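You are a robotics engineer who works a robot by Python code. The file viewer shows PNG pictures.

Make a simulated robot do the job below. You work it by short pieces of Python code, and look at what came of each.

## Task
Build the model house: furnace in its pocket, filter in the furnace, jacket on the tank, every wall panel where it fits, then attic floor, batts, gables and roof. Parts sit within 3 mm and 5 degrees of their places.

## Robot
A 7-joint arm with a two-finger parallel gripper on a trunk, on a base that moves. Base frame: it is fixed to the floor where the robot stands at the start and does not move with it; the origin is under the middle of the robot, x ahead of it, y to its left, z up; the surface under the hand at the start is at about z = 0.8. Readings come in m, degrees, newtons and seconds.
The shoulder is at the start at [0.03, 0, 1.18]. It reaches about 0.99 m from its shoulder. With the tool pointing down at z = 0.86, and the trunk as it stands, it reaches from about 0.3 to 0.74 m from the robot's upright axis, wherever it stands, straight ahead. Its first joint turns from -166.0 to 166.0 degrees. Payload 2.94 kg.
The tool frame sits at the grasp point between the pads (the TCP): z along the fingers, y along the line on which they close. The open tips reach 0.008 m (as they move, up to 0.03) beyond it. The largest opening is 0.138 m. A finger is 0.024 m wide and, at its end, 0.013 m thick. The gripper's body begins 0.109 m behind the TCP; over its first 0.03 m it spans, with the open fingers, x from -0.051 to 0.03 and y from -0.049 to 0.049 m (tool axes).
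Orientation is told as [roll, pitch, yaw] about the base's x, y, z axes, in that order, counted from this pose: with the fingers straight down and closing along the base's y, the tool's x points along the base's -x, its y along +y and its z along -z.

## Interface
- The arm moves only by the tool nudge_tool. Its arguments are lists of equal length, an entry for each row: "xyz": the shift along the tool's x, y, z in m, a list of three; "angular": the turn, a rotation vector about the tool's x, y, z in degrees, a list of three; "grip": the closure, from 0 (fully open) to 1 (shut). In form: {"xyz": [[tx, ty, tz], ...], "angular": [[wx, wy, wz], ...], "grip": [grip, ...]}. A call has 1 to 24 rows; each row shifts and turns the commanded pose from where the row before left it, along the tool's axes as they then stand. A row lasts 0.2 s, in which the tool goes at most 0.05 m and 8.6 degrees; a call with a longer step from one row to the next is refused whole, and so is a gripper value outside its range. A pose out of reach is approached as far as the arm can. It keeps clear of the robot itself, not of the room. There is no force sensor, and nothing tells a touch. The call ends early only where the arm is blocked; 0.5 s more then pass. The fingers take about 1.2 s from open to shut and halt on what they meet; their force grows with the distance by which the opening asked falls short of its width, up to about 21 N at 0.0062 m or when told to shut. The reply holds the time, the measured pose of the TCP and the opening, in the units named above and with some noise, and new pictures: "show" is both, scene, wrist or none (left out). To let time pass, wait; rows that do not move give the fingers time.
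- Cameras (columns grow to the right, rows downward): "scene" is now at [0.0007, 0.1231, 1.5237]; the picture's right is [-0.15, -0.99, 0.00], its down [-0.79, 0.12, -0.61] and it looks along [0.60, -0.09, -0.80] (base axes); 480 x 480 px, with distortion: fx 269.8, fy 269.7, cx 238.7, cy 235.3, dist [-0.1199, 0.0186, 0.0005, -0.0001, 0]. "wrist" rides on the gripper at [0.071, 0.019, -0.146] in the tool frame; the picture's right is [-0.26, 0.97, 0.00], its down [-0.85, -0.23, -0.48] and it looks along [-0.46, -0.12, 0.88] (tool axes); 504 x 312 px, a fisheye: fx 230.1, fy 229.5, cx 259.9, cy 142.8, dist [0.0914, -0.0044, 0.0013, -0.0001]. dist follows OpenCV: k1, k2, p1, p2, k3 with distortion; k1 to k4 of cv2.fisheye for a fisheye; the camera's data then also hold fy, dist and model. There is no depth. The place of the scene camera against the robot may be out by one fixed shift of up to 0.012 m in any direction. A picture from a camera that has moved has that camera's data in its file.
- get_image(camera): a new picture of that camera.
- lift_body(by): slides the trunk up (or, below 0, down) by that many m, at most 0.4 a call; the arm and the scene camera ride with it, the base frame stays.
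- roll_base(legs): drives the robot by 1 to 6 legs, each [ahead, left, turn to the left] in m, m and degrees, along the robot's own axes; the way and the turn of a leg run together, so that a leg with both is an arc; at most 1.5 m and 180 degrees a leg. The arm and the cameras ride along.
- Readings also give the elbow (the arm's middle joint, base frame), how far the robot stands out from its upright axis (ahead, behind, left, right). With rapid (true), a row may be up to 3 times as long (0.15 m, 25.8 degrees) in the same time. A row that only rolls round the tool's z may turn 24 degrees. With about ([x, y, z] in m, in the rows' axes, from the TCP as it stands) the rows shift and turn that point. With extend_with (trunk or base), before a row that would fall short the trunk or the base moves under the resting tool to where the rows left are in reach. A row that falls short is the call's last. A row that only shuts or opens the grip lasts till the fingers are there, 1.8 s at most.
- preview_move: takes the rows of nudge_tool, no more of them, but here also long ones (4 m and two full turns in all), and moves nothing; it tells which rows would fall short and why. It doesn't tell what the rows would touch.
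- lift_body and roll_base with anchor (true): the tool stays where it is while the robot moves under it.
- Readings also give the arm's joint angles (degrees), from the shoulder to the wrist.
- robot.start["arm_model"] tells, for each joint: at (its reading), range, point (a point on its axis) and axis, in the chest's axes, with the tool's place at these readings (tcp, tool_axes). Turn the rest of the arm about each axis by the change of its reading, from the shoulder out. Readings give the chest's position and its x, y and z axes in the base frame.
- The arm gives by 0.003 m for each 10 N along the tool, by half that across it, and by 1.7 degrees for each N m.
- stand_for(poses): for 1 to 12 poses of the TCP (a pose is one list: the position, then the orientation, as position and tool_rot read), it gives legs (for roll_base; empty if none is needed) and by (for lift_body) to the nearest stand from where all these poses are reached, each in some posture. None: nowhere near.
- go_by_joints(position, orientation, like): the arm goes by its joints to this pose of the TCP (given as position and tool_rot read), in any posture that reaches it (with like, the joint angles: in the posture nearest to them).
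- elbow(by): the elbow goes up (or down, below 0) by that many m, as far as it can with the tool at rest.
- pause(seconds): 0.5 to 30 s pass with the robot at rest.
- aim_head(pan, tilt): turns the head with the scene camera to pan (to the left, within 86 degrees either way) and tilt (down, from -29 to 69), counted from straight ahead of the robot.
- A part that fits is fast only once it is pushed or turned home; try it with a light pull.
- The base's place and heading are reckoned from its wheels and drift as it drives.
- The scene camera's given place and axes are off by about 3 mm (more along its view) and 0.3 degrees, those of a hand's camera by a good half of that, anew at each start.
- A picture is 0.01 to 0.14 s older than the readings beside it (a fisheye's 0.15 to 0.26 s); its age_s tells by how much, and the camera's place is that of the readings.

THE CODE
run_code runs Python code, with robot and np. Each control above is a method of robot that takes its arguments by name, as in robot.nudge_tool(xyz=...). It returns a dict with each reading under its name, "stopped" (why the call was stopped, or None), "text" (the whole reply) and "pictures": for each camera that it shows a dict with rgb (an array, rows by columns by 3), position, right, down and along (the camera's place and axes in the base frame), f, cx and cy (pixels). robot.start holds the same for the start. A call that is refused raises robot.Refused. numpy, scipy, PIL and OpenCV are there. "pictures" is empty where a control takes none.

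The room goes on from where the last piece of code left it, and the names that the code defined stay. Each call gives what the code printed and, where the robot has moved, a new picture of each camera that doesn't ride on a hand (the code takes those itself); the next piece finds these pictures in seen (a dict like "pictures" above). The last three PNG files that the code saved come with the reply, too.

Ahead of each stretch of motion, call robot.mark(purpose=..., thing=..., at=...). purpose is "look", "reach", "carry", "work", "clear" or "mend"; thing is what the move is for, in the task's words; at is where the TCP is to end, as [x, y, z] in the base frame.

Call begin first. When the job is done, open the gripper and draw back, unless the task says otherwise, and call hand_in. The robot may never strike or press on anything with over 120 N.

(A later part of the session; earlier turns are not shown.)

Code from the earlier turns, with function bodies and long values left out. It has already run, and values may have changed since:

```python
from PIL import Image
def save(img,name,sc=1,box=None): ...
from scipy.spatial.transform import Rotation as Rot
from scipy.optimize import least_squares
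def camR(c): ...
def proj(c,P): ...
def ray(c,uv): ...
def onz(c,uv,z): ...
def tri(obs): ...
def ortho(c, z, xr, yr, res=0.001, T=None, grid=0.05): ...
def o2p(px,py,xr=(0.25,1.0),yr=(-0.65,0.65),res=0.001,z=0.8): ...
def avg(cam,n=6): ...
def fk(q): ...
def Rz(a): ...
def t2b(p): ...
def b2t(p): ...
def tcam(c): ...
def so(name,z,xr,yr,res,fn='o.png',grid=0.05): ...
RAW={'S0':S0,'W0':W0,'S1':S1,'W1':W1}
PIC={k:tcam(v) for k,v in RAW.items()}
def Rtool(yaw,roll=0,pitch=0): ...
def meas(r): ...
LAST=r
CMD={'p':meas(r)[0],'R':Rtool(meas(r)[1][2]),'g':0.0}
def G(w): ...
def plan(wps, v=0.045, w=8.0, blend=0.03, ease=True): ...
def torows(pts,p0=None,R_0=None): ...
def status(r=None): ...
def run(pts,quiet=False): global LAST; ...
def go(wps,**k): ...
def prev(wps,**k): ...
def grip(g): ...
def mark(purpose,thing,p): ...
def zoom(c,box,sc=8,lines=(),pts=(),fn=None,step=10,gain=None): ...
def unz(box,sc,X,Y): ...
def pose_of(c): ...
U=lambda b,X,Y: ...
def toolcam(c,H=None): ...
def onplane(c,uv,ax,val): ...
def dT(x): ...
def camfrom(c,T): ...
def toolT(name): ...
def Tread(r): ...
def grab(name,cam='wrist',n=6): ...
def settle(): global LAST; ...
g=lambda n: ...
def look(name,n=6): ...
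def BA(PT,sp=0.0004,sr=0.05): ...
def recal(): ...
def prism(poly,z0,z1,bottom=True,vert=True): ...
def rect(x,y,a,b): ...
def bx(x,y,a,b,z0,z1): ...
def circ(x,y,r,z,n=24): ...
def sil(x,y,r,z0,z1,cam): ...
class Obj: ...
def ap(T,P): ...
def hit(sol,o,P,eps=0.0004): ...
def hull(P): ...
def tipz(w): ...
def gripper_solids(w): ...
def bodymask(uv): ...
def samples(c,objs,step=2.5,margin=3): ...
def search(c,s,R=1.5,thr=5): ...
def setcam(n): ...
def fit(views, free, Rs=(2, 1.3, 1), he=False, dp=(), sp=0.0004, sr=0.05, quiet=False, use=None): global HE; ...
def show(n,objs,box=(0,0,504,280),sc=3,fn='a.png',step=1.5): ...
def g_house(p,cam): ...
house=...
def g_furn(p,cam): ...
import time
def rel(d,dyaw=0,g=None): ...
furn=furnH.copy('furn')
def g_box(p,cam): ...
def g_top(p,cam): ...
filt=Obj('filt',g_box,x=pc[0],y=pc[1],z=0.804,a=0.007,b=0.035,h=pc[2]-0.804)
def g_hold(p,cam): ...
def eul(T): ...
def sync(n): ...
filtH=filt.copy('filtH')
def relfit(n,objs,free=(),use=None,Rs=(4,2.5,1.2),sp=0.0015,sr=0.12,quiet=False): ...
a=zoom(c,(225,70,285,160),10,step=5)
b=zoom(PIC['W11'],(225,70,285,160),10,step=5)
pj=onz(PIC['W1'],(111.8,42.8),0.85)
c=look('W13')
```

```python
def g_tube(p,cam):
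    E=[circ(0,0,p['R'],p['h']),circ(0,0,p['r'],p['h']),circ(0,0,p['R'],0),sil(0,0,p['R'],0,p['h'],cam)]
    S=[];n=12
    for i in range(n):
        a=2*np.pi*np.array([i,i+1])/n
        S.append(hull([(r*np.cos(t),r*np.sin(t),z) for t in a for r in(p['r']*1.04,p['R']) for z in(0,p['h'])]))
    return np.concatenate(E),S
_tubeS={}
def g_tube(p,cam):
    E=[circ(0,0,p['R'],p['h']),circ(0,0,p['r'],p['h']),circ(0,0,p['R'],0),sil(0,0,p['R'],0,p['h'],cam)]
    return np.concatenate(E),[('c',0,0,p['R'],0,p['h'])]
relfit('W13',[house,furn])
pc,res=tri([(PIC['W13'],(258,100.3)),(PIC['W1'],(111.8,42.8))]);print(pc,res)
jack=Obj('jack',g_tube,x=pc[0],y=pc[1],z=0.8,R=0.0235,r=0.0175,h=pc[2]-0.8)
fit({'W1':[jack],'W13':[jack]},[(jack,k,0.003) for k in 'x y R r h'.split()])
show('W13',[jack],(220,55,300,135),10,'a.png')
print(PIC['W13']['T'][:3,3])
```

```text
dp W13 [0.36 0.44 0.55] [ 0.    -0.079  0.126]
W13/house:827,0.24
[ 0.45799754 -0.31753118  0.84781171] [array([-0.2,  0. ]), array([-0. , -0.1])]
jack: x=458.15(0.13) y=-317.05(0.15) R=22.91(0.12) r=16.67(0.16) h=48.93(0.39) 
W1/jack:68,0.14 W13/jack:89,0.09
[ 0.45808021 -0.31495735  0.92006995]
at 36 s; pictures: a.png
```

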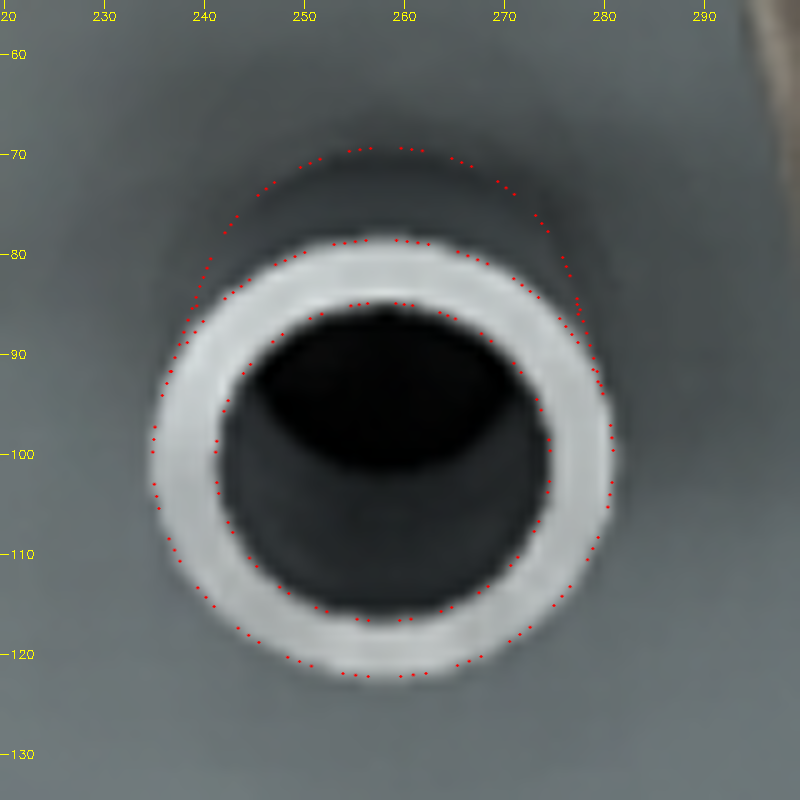

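```python
sync('W13')
go([((0.4582,-0.3170,0.885),None,G(0.066)),((0.4582,-0.3170,0.851),None,None)],v=0.025)
grip(G(0.030))
pt=ap(house.T(),np.array([0,-0.065,0]));print(pt)
mark('carry','jacket',(pt[0],pt[1],0.87))
go([((0.4582,-0.3170,0.98),None,None),((pt[0],pt[1],0.98),None,None),((pt[0],pt[1],0.945),None,None)],blend=0.03)
c=look('W14')
jackH=jack.copy('jackH');jackH.held=True;jackH.p.update(x=0,y=0,z=-0.051)
relfit('W14',[house,furn,filt,jackH],[(jackH,'x',0.001),(jackH,'y',0.0005),(jackH,'z',0.002),(jackH,'pitch',1),(jackH,'roll',0.3)])
print(np.round(jackH.world(PIC['W14']['T']),4))
show('W14',[house,furn,filt,jackH],(100,0,420,240),4,'a.png');zoom(c,(205,60,315,170),9,fn='b.png')
```

```text
t 37.2 p [ 0.4577 -0.3185  0.8526] err_mm [-0.5 -1.5  1.6] rot [ 0.   0.  90.3] cmd [ 0.  0. 90.] w 0.066 q [30.8, 31.6, 2.3, 141.8, -10.7, 6.7, -109.4] trunk [-0.4, 0.054] stop None
t 38.0 p [ 0.4576 -0.3185  0.8525] err_mm [-0.6 -1.5  1.5] rot [-0.1  0.  90.3] cmd [ 0.  0. 90.] w 0.0448 q [30.8, 31.6, 2.3, 141.8, -10.7, 6.7, -109.4] trunk [-0.4, 0.054] stop None
[ 0.66738551 -0.26678772  0.81884024]
t 40.5 p [ 0.6701 -0.2677  0.9482] err_mm [ 2.7 -1.   3.2] rot [-0.1  0.  90.3] cmd [ 0.  0. 90.] w 0.0448 q [19.4, 32.9, 11.3, 107.4, -9.5, 40.6, -93.9] trunk [-0.4, 0.054] stop None
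W14 T [ 0.6698 -0.2676  0.9479] [6.00e-02 1.40e-01 9.02e+01] read-pic [ 0.48 -0.52 -0.59  0.16 -0.14 -0.1 ] w 0.0448
jackH: x=1.42(0.33) y=0.02(0.21) z=-50.76(0.48) pitch=-0.42(0.32) roll=-0.04(0.23) 
 dp W14 [1.6  0.5  0.62] [-0.014 -0.074  0.041]
W14/house:842,0.22 W14/jackH:124,0.12
[[-2.700e-03 -1.000e+00  6.000e-04  6.692e-01]
 [ 1.000e+00 -2.700e-03 -6.300e-03 -2.679e-01]
 [ 6.300e-03  6.000e-04  1.000e+00  8.965e-01]
 [ 0.000e+00  0.000e+00  0.000e+00  1.000e+00]]
at 41 s; pictures: scene, a.png, b.png
```

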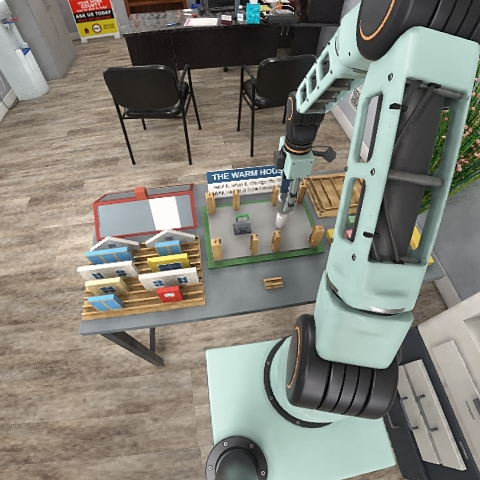

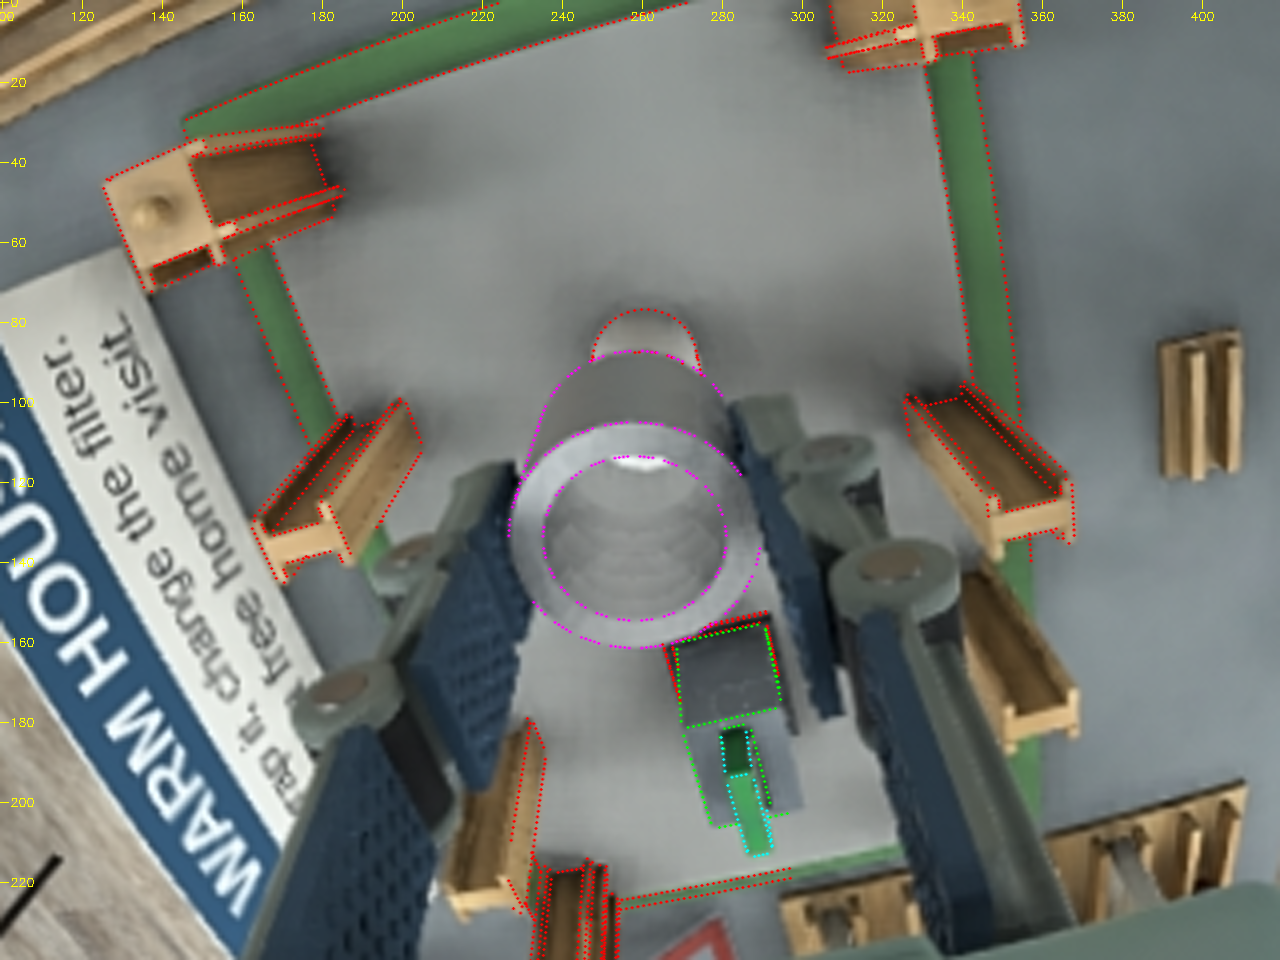

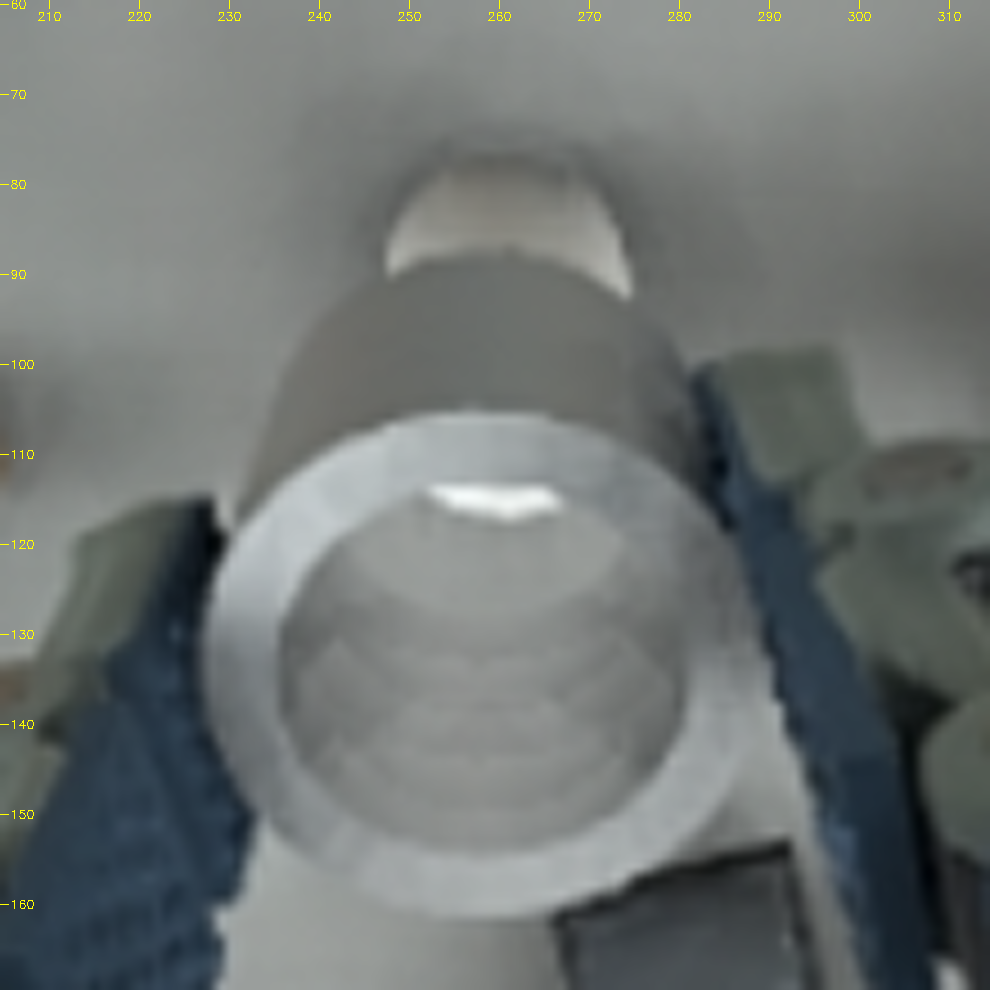

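```python
go([rel((-0.0018,0.0011,-0.012)),rel((-0.0018,0.0011,-0.023))],v=0.012)
c=look('W15')
relfit('W15',[house,furn,filt,jackH],[(jackH,'x',0.0005),(jackH,'y',0.0003),(jackH,'pitch',0.3),(house,'tx',0.0003),(house,'ty',0.0003)])
print(np.round(jackH.world(PIC['W15']['T']),4),ap(house.T(),np.array([house.p['tx'],house.p['ty'],0])))
zoom(c,(205,60,315,170),9,fn='b.png')
```

```text
t 42.0 p [ 0.6673 -0.2653  0.9247] err_mm [1.7 0.4 2.7] rot [-0.1  0.  90.3] cmd [ 0.  0. 90.] w 0.0448 q [18.9, 35.2, 10.7, 108.4, -10.3, 37.4, -93.1] trunk [-0.4, 0.054] stop None
W15 T [ 0.6667 -0.2658  0.9244] [9.000e-02 1.100e-01 9.006e+01] read-pic [-0.47 -0.63 -0.27  0.19 -0.11 -0.24] w 0.0448
jackH: x=1.47(0.20) y=0.02(0.10) pitch=-0.47(0.23) 
house: tx=0.01(0.27) ty=-65.02(0.28) 
 dp W15 [1.9  0.26 0.9 ] [-0.011 -0.051 -0.071]
W15/house:840,0.21 W15/jackH:121,0.11
[[-0.0024 -1.      0.0011  0.6663]
 [ 1.     -0.0024 -0.0073 -0.2663]
 [ 0.0073  0.0011  1.      0.8728]
 [ 0.      0.      0.      1.    ]] [ 0.66739257 -0.26681198  0.81884024]
at 42 s; pictures: scene, b.png
```

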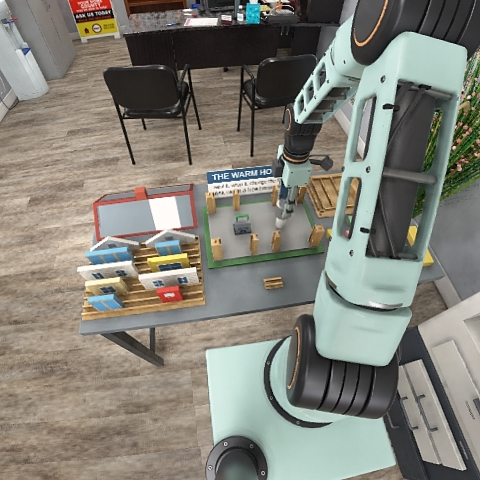

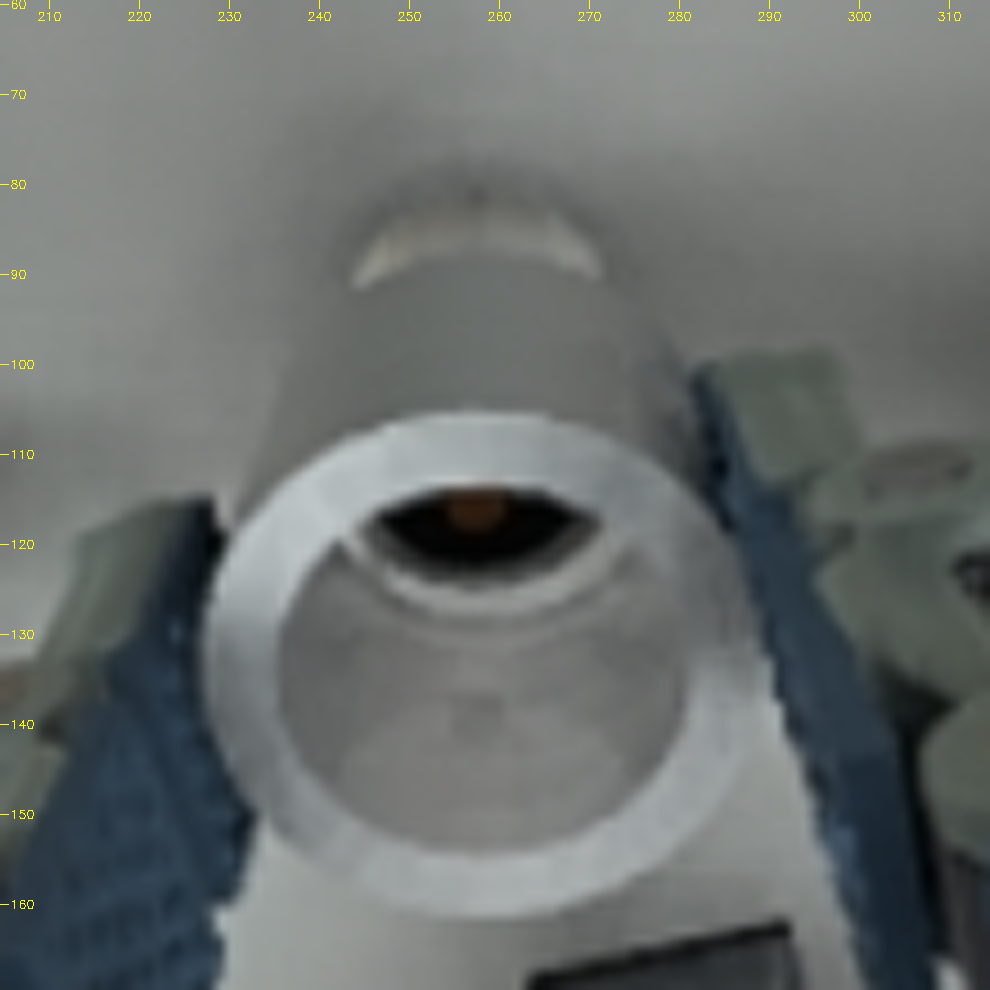

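```python
go([rel((0.0011,-0.0005,-0.001)),rel((0.0011,-0.0005,-0.013))],v=0.006,blend=0)
c=look('W16')
z0=jackH.p['z']
relfit('W16',[house,furn,filt,jackH],[(jackH,'x',0.001),(jackH,'z',0.003),(jackH,'pitch',1)])
Wj=jackH.world(PIC['W16']['T']);print(np.round(Wj,4))
if abs(jackH.p['z']-z0)<0.001 and abs(LAST['width']-0.0448)<0.0005:
    d=pt-Wj[:3,3]
    go([rel((d[0]*0.7,d[1]*0.7,d[2]-0.0003))],v=0.012)
    c=look('W17')
    relfit('W17',[house,furn,filt,jackH],[(jackH,'x',0.001),(jackH,'z',0.003),(jackH,'pitch',1)])
    print(np.round(jackH.world(PIC['W17']['T']),4))
zoom(c,(205,60,315,170),9,fn='b.png')
```

```text
t 43.6 p [ 0.667  -0.2667  0.911 ] err_mm [ 0.3 -0.5  2. ] rot [-0.1  0.  90.3] cmd [ 0.  0. 90.] w 0.0448 q [18.6, 37.0, 10.3, 108.2, -10.7, 35.7, -92.8] trunk [-0.4, 0.054] stop None
W16 T [ 0.6685 -0.2658  0.9083] [3.000e-02 1.000e-01 9.015e+01] read-pic [ 0.88  1.6  -2.84  0.13 -0.1  -0.15] w 0.0448
jackH: x=1.50(0.47) z=-50.93(0.44) pitch=-0.44(0.46) 
 dp W16 [ 2.19  1.04 -0.81] [-0.055 -0.015  0.011]
W16/house:812,0.20 W16/jackH:110,0.11
[[-2.400e-03 -1.000e+00  9.000e-04  6.673e-01]
 [ 1.000e+00 -2.400e-03 -6.200e-03 -2.665e-01]
 [ 6.200e-03  9.000e-04  1.000e+00  8.581e-01]
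 [ 0.000e+00  0.000e+00  0.000e+00  1.000e+00]]
t 45.5 p [ 0.6676 -0.265   0.8699] err_mm [0.9 1.4 0.5] rot [ 0.   0.  90.3] cmd [ 0.  0. 90.] w 0.0448 q [17.7, 41.8, 9.3, 108.0, -12.0, 31.2, -91.7] trunk [-0.4, 0.054] stop None
W17 T [ 0.6671 -0.2664  0.8709] [5.00e-02 1.60e-01 9.02e+01] read-pic [-1.38 -0.44  0.68  0.05 -0.16 -0.1 ] w 0.0448
jackH: x=1.39(0.39) z=-51.34(0.52) pitch=-0.33(0.42) 
 dp W17 [ 1.09 -0.11  0.92] [-0.018 -0.049  0.092]
W17/house:912,0.22 W17/jackH:120,0.25
[[-1.900e-03 -1.000e+00  5.000e-04  6.671e-01]
 [ 1.000e+00 -1.900e-03 -3.700e-03 -2.662e-01]
 [ 3.700e-03  5.000e-04  1.000e+00  8.186e-01]
 [ 0.000e+00  0.000e+00  0.000e+00  1.000e+00]]
at 46 s; pictures: scene, b.png
```

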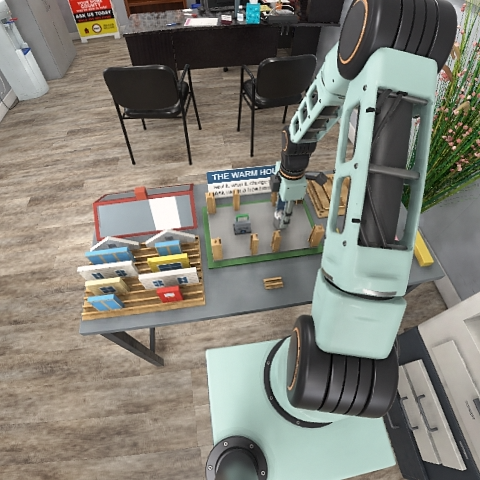

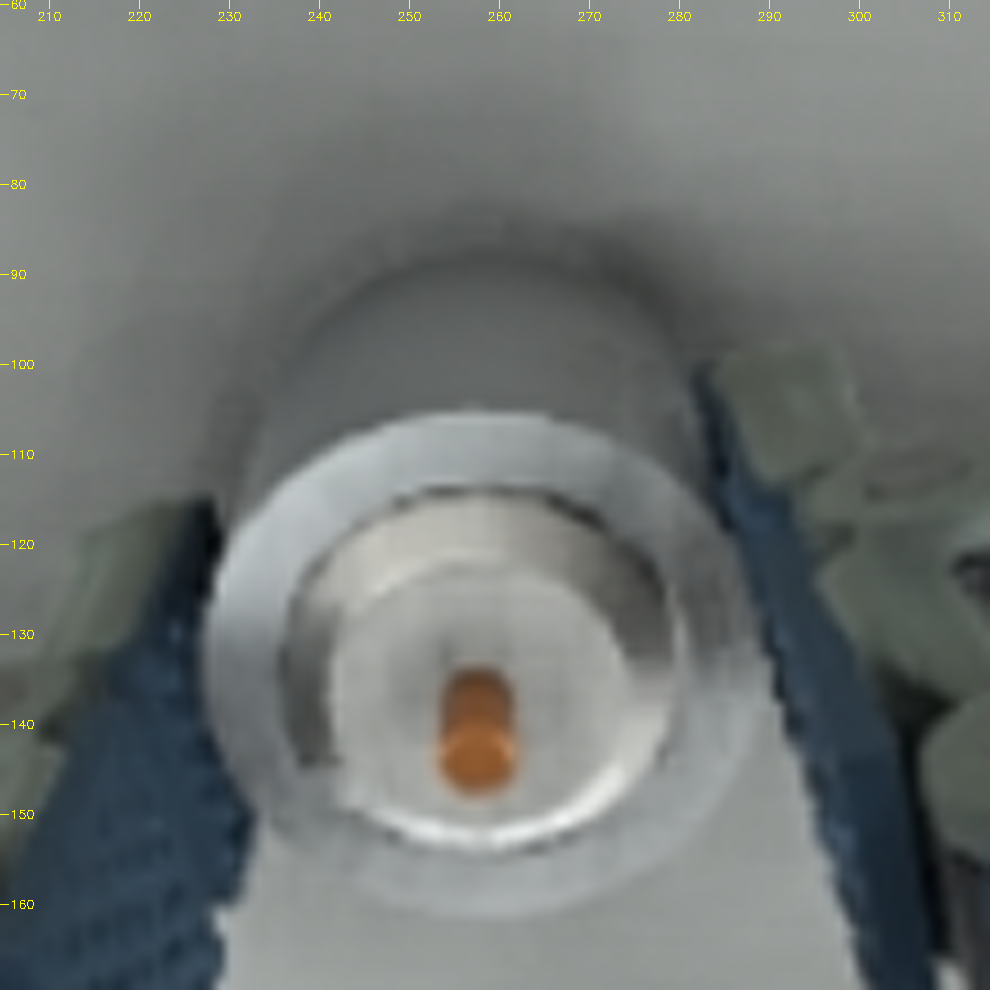

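```python
jack.setT(jackH.world(PIC['W17']['T']));jack.p.update(z=house.p['z'],roll=0,pitch=0)
# register the scene camera to the house
def fitscene(n,objs,Rs=(3,2,1.2)):
    c0=PIC[n];T0=pose_of(c0);x=np.zeros(6)
    for R in Rs:
        c=camfrom(c0,T0@dT(x));D=[]
        for s in samples(c,objs):
            off,w=search(c,s,R);k=w>0;D.append((s['P'][k],(s['uv']+off[:,None]*s['n'])[k],s['n'][k],w[k]))
        P,tg,nn,w=[np.concatenate(a) for a in zip(*D)]
        def f(x):
            r=((proj(camfrom(c0,T0@dT(x)),P)-tg)*nn).sum(1);return np.r_[np.sign(r)*np.sqrt(np.log1p((r/0.4)**2)*w)*0.5,x[:3]/0.008,x[3:]/0.006]
        x=least_squares(f,x,x_scale=1e-3).x
    PIC[n]=camfrom(c0,T0@dT(x));print(n,np.round(x[:3]*1e3,1),np.round(np.degrees(x[3:]),2),len(P));return x
PIC['S3']=tcam(RAW['S3']);PIC['S3']['position']=PIC['S3']['position']+np.array([-0.003,-0.010,0])
xs=fitscene('S3',[house])
show('S3',[house],(190,170,340,280),8,'a.png')
so('S3',0.884,(0.42,0.72),(-0.02,0.40),0.0003,'b.png',0.02)
so('W1',0.884,(0.48,0.72),(-0.02,0.40),0.0003,'c.png',0.02)
```

```text
S3 [-8.5 -4.   5.5] [-0.02  0.21 -0.  ] 725
at 46 s; pictures: a.png, b.png, c.png
```

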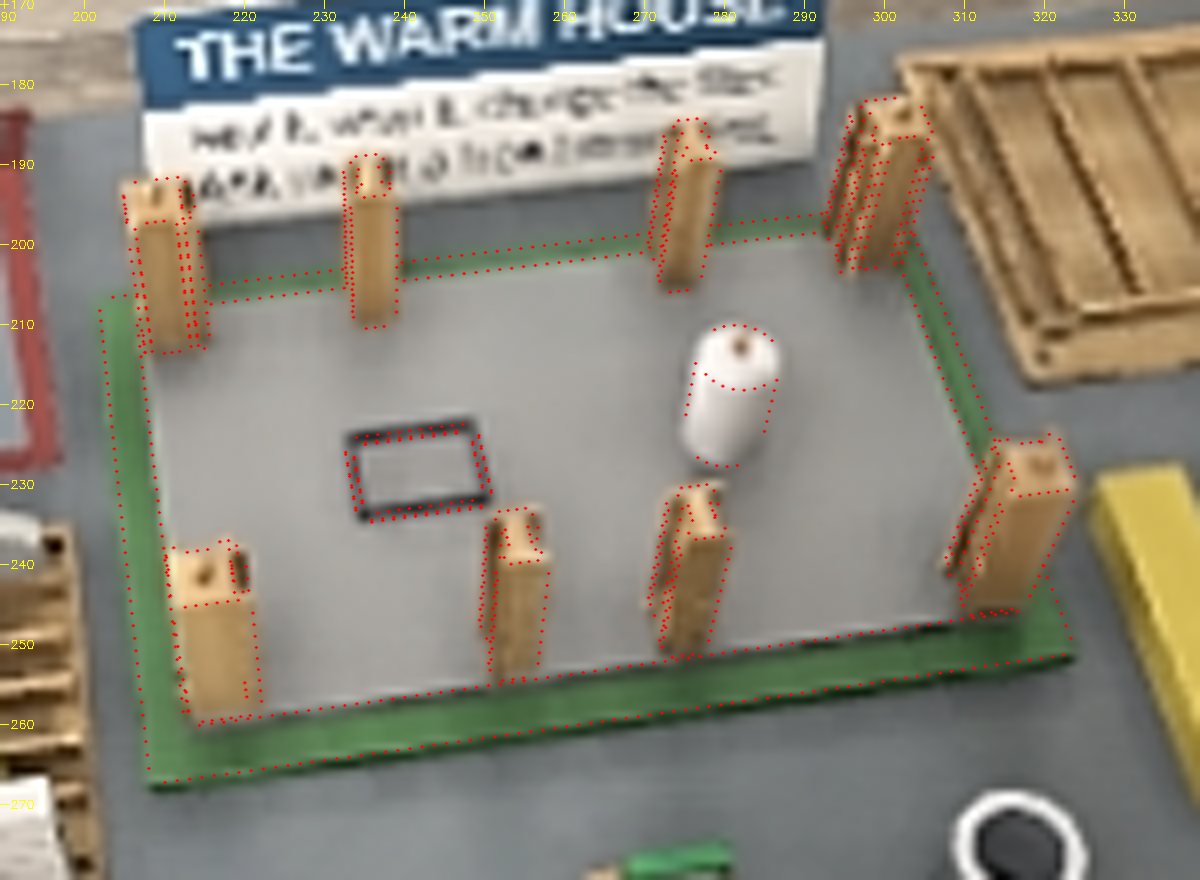

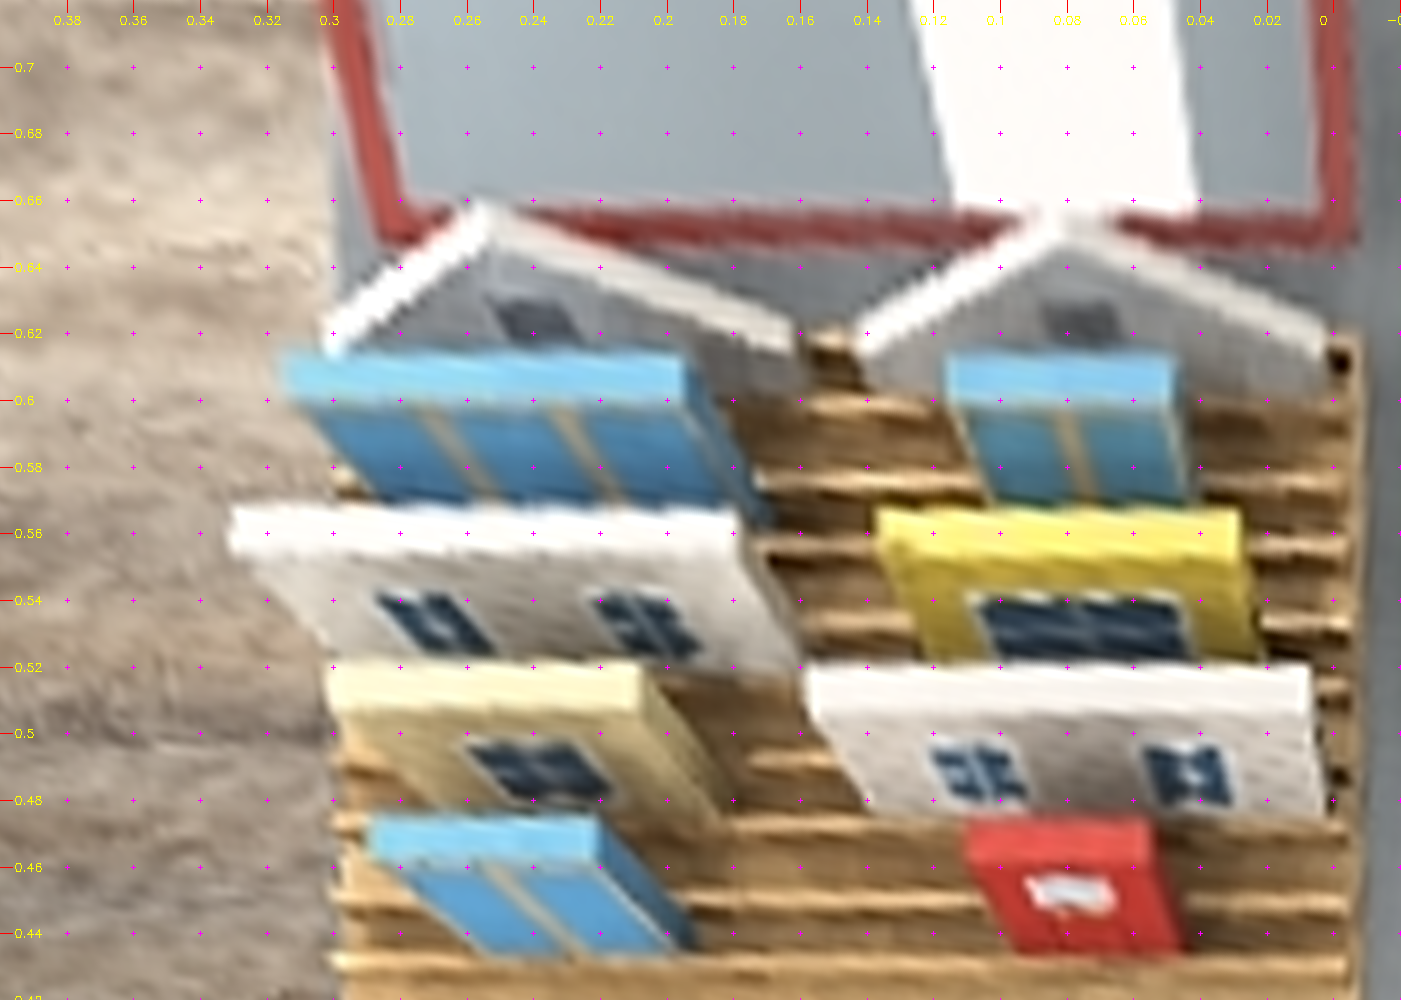

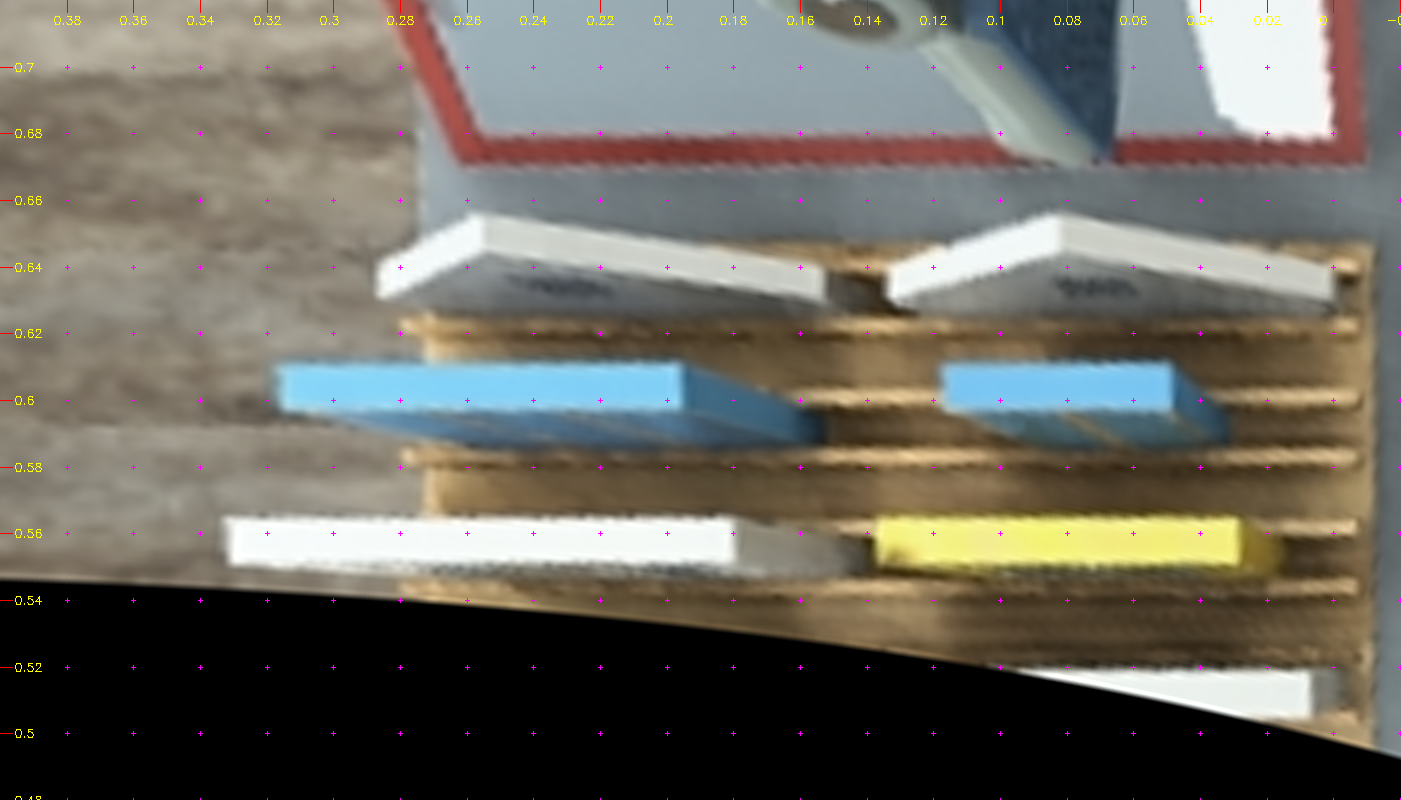

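```python
def g_panel(p,cam):
    return prism(rect(0,0,p['a'],p['b']),0,p['h']),[bx(0,0,p['a'],p['b'],0,p['h'])]
def g_gable(p,cam):
    a,b=p['a']/2,p['b']/2;pr=[(-b,0),(b,0),(b,p['e']),(0,p['h']),(-b,p['e'])]
    E=prism(pr,-a,a)[:,:,[2,0,1]]
    return E,[hull(E.reshape(-1,3))]
def g_rack(p,cam):
    S=[bx(0,0,0.226,0.35,0,0.005)]
    for i in range(5):
        for s in(-1,1): S.append(bx((i-2)*0.046+s*0.0098,0,0.004,0.345,0,0.02))
    return prism(rect(0,0,p['a'],p['b']),0,0.005,False,False),S
rack=Obj('rack',g_rack,x=0.558,y=0.169,z=0.8,a=0.226,b=0.35)
PAN={}
for nm,u,v,L in [('red',0.4665,0.082,0.055),('whiteR',0.5125,0.082,0.151),('yellow',0.558,0.082,0.108),('blueR',0.604,0.082,0.068),('blueL',0.4665,0.255,0.068),('cream',0.5125,0.255,0.093),('whiteL',0.558,0.255,0.151),('blueM',0.604,0.255,0.120)]:
    PAN[nm]=Obj(nm,g_panel,x=u,y=v,z=0.805,a=0.0136,b=L,h=0.078)
GAB={nm:Obj(nm,g_gable,x=0.650,y=v,z=0.805,a=0.010,b=0.155,e=0.025,h=0.078) for nm,v in(('gabR',0.082),('gabL',0.255))}
SLOT={'red':(-0.0875,0.0075,0),'cream':(-0.0875,0.0915,0),'yellow':(-0.0875,-0.084,0),'blueM':(0.0875,0,0),'blueL':(0.0875,0.104,0),'blueR':(0.0875,-0.104,0),'whiteL':(0,0.150,-90),'whiteR':(0,-0.150,-90)}
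def scene_objs(): return [house,furn,filt,jack,rack]+list(PAN.values())+list(GAB.values())
sync('W17')
mark('clear','jacket',(0.667,-0.266,0.96))
grip(G(0.060))
mark('reach','door panel',(0.4665,0.082,0.888))
go([rel((0,0,0.10)),((0.4665,0.082,0.97),None,G(0.030)),((0.4665,0.082,0.935),None,None)],blend=0.035)
c=look('W18')
show('W18',scene_objs(),(0,0,504,280),3,'a.png');zoom(c,(150,0,350,200),6,fn='b.png')
```

```text
t 46.5 p [ 0.6675 -0.265   0.8702] err_mm [0.3 2.5 0.2] rot [ 0.   0.  90.3] cmd [ 0.  0. 90.] w 0.0599 q [17.7, 41.8, 9.2, 108.0, -12.0, 31.2, -91.7] trunk [-0.4, 0.054] stop None
t 49.6 p [0.4658 0.0829 0.9348] err_mm [-0.7  0.9 -0.2] rot [ 0.  -0.1 90. ] cmd [ 0.  0. 90.] w 0.0301 q [-28.1, 23.6, 19.6, 129.4, -16.1, 29.0, -30.8] trunk [-0.4, 0.054] stop None
W18 T [0.4642 0.0832 0.9337] [-8.000e-02 -1.000e-01  9.002e+01] read-pic [ 0.44 -1.07 -0.94 -0.08 -0.1   0.02] w 0.0301
at 50 s; pictures: scene, a.png, b.png
```

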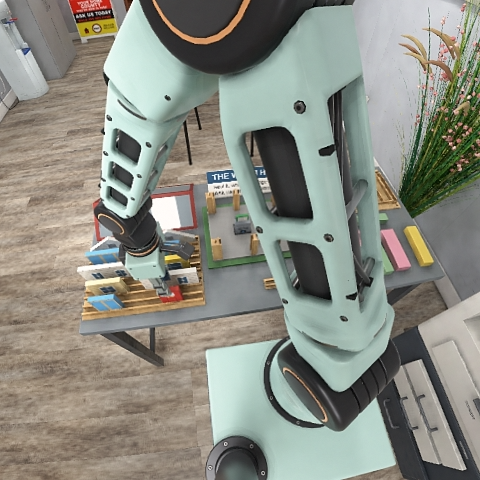

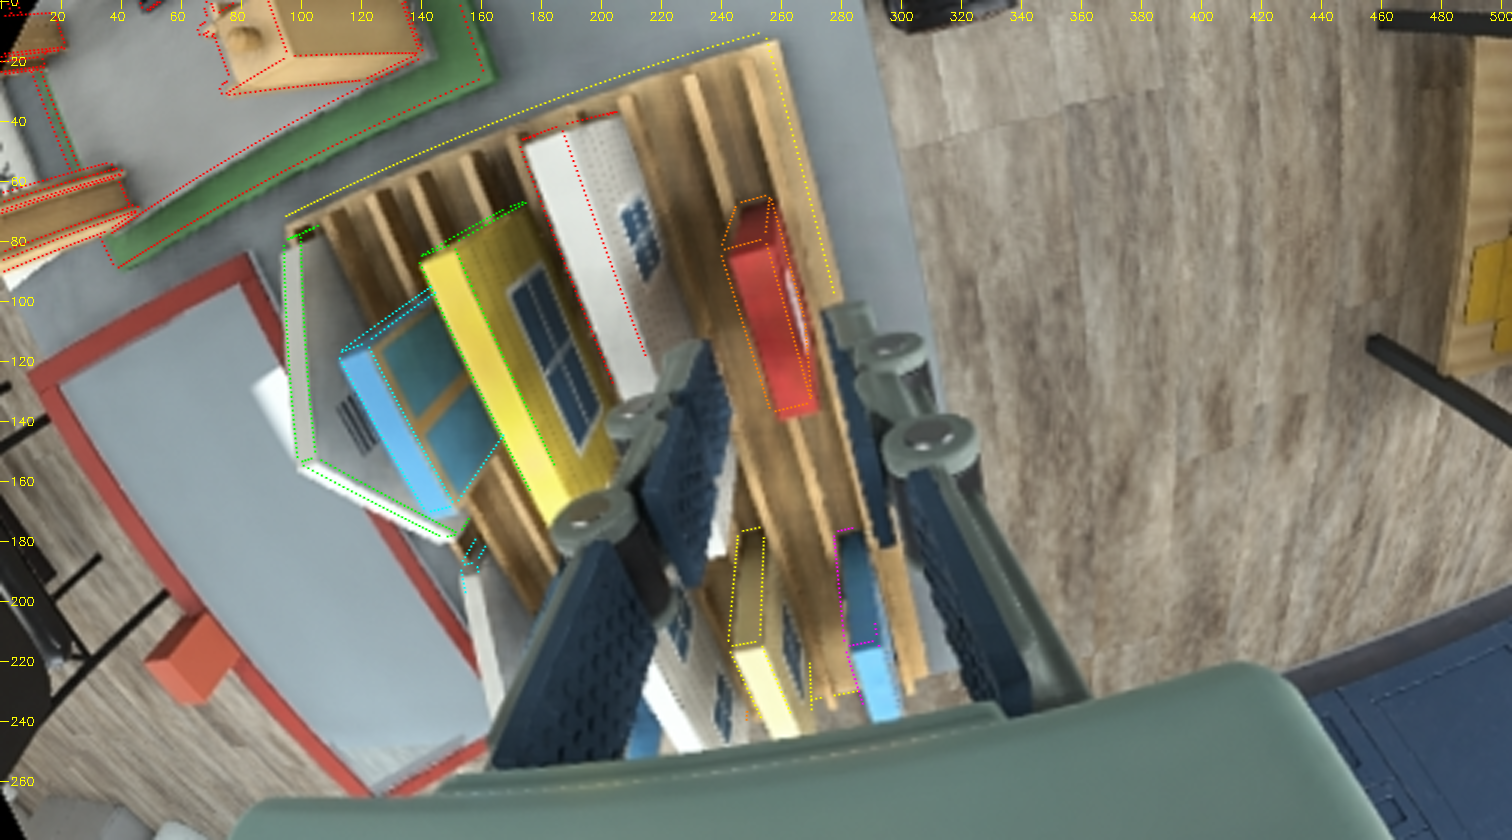

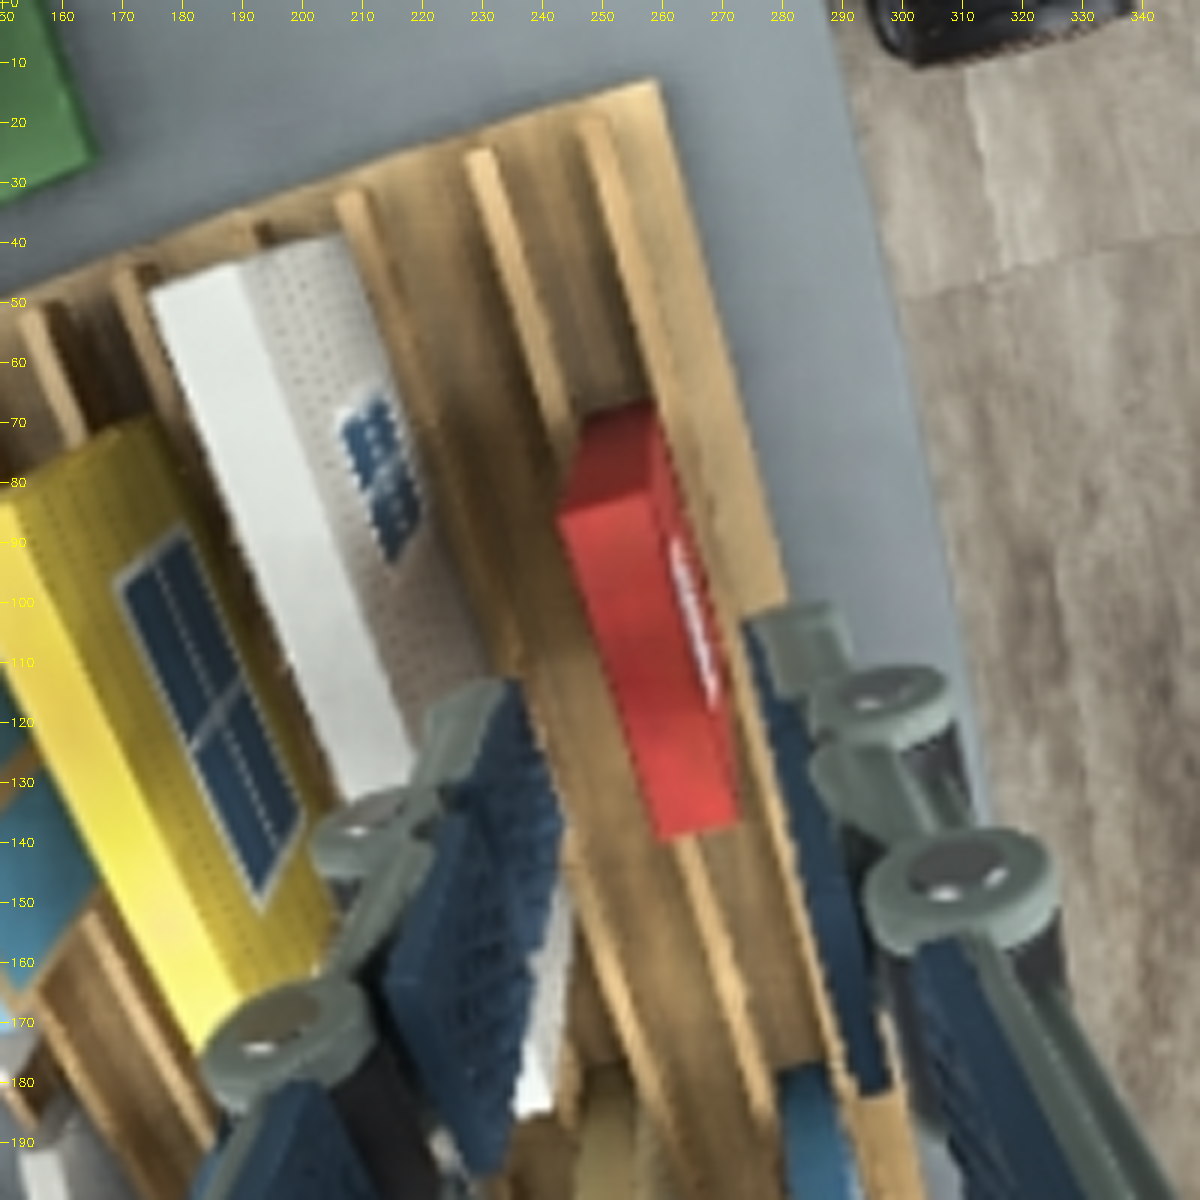

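```python
P_=list(PAN.values());G_=list(GAB.values())
fit({'W18':scene_objs()},[],dp=('W18',),use=[house]+P_,sp=0.002,sr=0.12,Rs=(4,2.5,1.5))
base_objs=[house,rack]+P_+G_
fr=[(P_,'a',0.001),(P_,'h',0.002),(P_+G_,'z',0.001),(P_+G_+[rack],'yaw',0.5)]
for o in P_: fr+=[(o,'x',0.002),(o,'y',0.002),(o,'b',0.001)]
fr+=[(G_,k,0.003) for k in 'a b e h'.split()]+[(o,k,0.003) for o in G_ for k in 'xy']+[(rack,k,0.004) for k in 'xyab']
t0=time.time()
fit({'W1':base_objs,'W10':base_objs+[furn,filtH],'W18':scene_objs()},fr,dp=('W18',),use=[house],sp=0.0015,sr=0.1,Rs=(2.5,1.3))
print(time.time()-t0)
show('W18',scene_objs(),(80,0,330,250),5,'a.png');print(PIC['W18']['T'][:3,3],eul(PIC['W18']['T']))
```

```text
dp W18 [ 1.73 -1.88  3.85] [ 0.196  0.277 -0.057]
W18/house:386,0.48 W18/red:98,0.47 W18/whiteR:90,0.16 W18/yellow:93,0.41 W18/blueR:88,0.21 W18/blueL:26,0.48 W18/cream:55,0.27
red: a=13.68(0.10) h=80.03(0.61) z=806.27(0.61) yaw=-0.05(0.07) x=465.41(0.23) y=82.84(0.37) b=55.01(0.51) 
whiteR: x=511.73(0.15) y=82.23(0.40) b=150.70(0.71) 
yellow: x=557.84(0.14) y=82.11(0.37) b=107.98(0.66) 
blueR: x=603.65(0.20) y=82.24(0.29) b=68.11(0.43) 
blueL: x=465.85(0.39) y=254.37(0.85) b=68.08(0.97) 
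cream: x=511.97(0.30) y=254.26(0.81) b=93.09(0.96) 
whiteL: x=557.72(0.18) y=254.05(0.73) b=150.98(0.84) 
blueM: x=603.50(0.23) y=253.96(0.69) b=119.97(0.84) 
gabR: a=11.91(0.24) b=150.26(0.66) e=30.19(0.82) h=80.21(0.76) x=649.62(0.33) y=81.93(0.27) 
gabL: x=649.57(0.29) y=253.84(0.65) 
rack: x=557.61(0.29) y=168.94(0.39) a=229.66(0.56) b=345.28(0.76) 
 dp W18 [ 1.36 -1.27 -0.13] [0.033 0.109 0.019]
W1/house:961,0.24 W1/rack:69,0.16 W1/whiteR:44,0.40 W1/yellow:90,0.19 W1/blueR:54,0.17 W1/whiteL:113,0.21 W1/blueM:76,0.15 W1/gabR:74,0.13 W1/gabL:65,0.14 W10/house:821,0.24 W10/rack:36,0.36 W10/red:47,0.42 W10/whiteR:49,0.16 W18/house:397,0.30 W18/rack:100,0.10 W18/red:98,0.34 W18/whiteR:89,0.12 W18/yellow:93,0.13 W18/blueR:90,0.15 W18/blueL:28,0.19 W18/cream:59,0.20 W18/whiteL:1,0.50 W18/gabR:117,0.17 W18/gabL:11,0.18
21.710241556167603
[0.46544223 0.08184183 0.93378763] [-1.16165184e-01  7.70177174e-03  9.00043700e+01]
at 50 s; pictures: a.png
```

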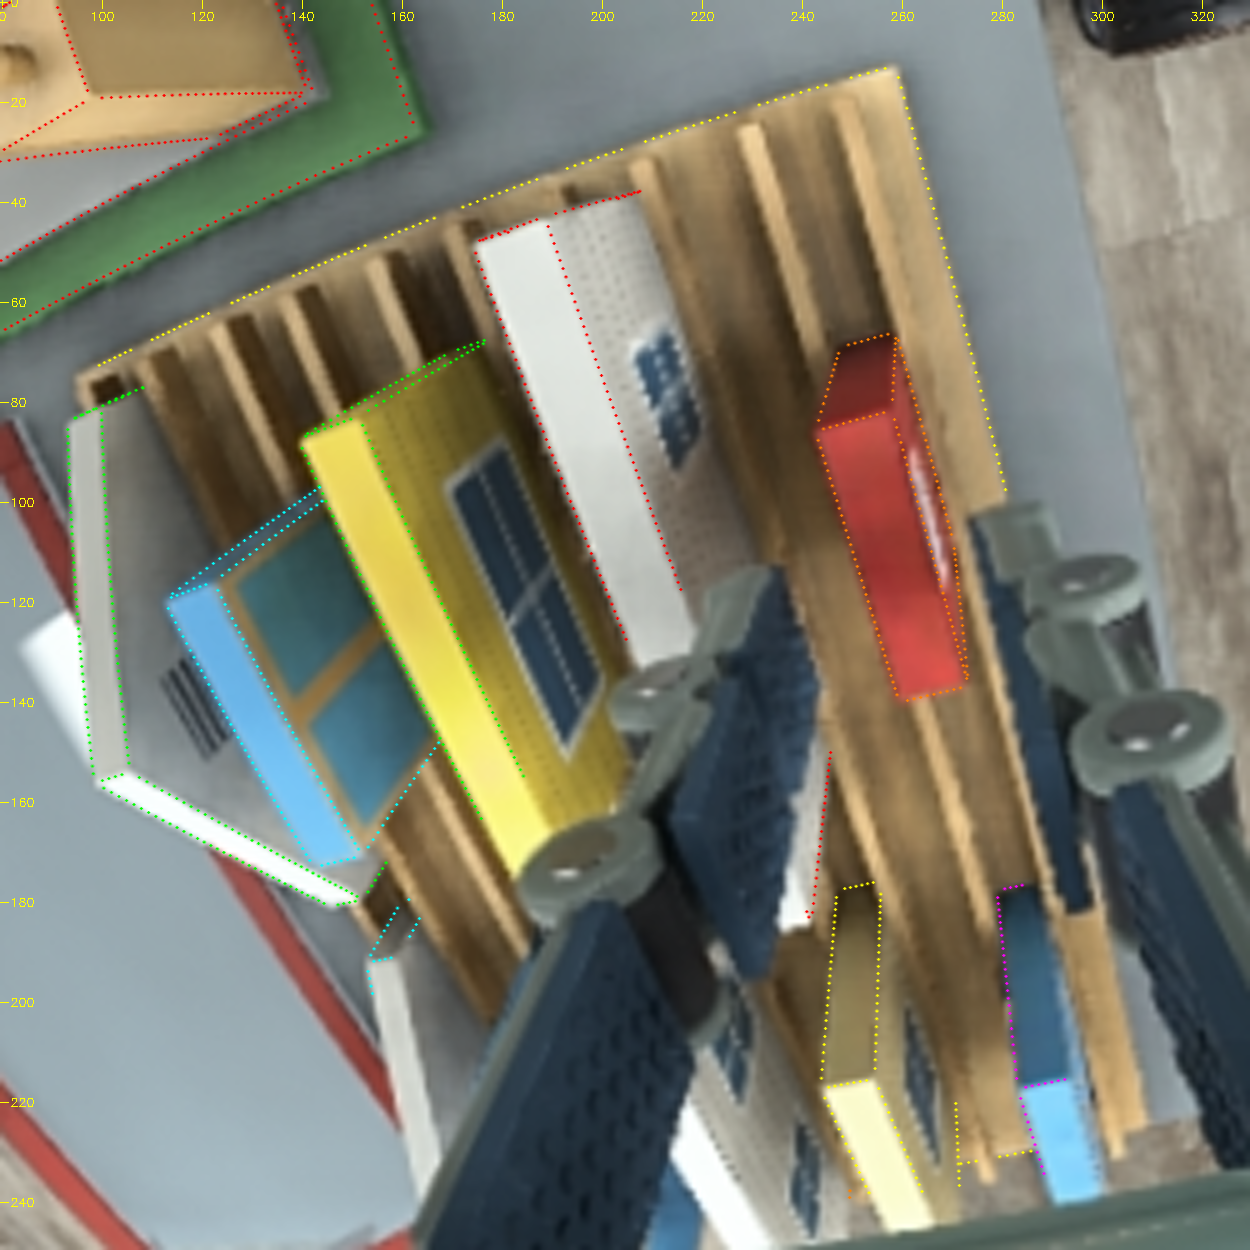

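```python
for o,L in zip(P_,(0.055,0.151,0.108,0.068,0.068,0.093,0.151,0.120)): o.p.update(b=L,h=0.080,z=0.806,a=0.0137)
PAN['red'].p['y']=0.0824
for o in G_: o.p.update(a=0.012,b=0.150,e=0.030,h=0.080,z=0.806)
NAMES={'red':'door panel','cream':'cream wall panel','yellow':'yellow wall panel','blueM':'long blue wall panel','blueL':'short blue wall panel','blueR':'short blue wall panel','whiteL':'white wall panel','whiteR':'white wall panel'}
K=[18]
def snap(n=6):
    K[0]+=1;nm='W%d'%K[0];look(nm,n);return nm
def slotT(nm):
    x,y,yaw=SLOT[nm];T=np.eye(4);T[:3,:3]=Rz(yaw);T[:3,3]=x,y,0;return house.T()@T
def pick_carry(nm,n):
    o=PAN[nm];sync(n);zt=0.891
    dy=o.p['yaw']+90-eul(PIC[n]['T'])[2]
    R=Rz(dy)@CMD['R'] if abs(dy)>0.3 else CMD['R']
    go([((o.p['x'],o.p['y'],0.915),R,G(0.027)),((o.p['x'],o.p['y'],zt),None,None)],v=0.022)
    grip(G(0.003))
    S=slotT(nm);p=S[:3,3];yaw=90+SLOT[nm][2]+house.p['yaw']
    mark('carry',NAMES[nm],(p[0],p[1],p[2]+0.085))
    wps=[((o.p['x'],o.p['y'],1.015),None,None),((p[0],p[1],1.015),yaw,None),((p[0],p[1],0.995),None,None)]
    go(wps,blend=0.025)
    o.held=True;o.p.update(x=0,y=0,z=-0.085,yaw=-90,roll=0,pitch=0)
    return align(nm,first=True)
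def align(nm,first=False,free=None):
    o=PAN[nm];n=snap()
    if free is None: free=[(o,'x',0.002),(o,'y',0.0004),(o,'z',0.001),(o,'roll',0.5),(o,'pitch',0.3),(o,'yaw',0.15)] if first else [(o,'x',0.0003),(o,'y',0.0002),(o,'z',0.001),(o,'roll',0.2)]
    objs=[house,furn,filt,jack]+[q for q in P_ if q.held or q.name in DONE]
    relfit(n,objs,free)
    D=np.linalg.inv(slotT(nm))@o.world(PIC[n]['T']);e=Rot.from_matrix(D[:3,:3]).as_euler('xyz',degrees=True)
    print(nm,'off slot mm (across, along, up)',np.round(D[:3,3]*1e3,2),'deg',np.round(e,2))
    return n,D,objs
DONE=set()
n,D,objs=pick_carry('red','W18')
show(n,objs,(130,0,390,230),5,'a.png');zoom(PIC[n],(215,40,305,150),10,fn='b.png')
```

```text
t 51.1 p [0.4653 0.083  0.8921] err_mm [-0.1  0.6  1.1] rot [ 0.  -0.2 90. ] cmd [ 0.  0. 90.] w 0.0271 q [-31.8, 30.0, 15.4, 129.6, -20.3, 22.4, -27.0] trunk [-0.4, 0.054] stop None
t 51.8 p [0.4653 0.083  0.892 ] err_mm [-0.1  0.6  1. ] rot [ 0.  -0.2 90. ] cmd [ 0.  0. 90.] w 0.0142 q [-31.8, 30.0, 15.4, 129.6, -20.3, 22.3, -27.0] trunk [-0.4, 0.054] stop None
t 54.6 p [ 0.5795 -0.1914  0.9964] err_mm [-0.6  2.6  1.4] rot [ 0.   0.1 90. ] cmd [ 0.    0.   89.86] w 0.0142 q [9.1, 15.3, 8.0, 125.8, -3.5, 39.1, -89.7] trunk [-0.4, 0.054] stop None
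W19 T [ 0.5778 -0.1914  0.9957] [4.000e-02 1.900e-01 8.999e+01] read-pic [-0.23 -1.62 -0.65  0.04 -0.19 -0.01] w 0.0142
red: x=0.97(0.38) y=0.02(0.21) z=-85.04(0.82) roll=0.07(0.30) pitch=0.10(0.19) yaw=-90.04(0.14) 
 dp W19 [ 1.44 -1.37 -0.01] [ 0.061 -0.005 -0.015]
W19/house:712,0.20 W19/red:60,0.26
red off slot mm (across, along, up) [-0.83  1.97 91.88] deg [-0.11  0.07  0.1 ]
at 55 s; pictures: scene, a.png, b.png
```

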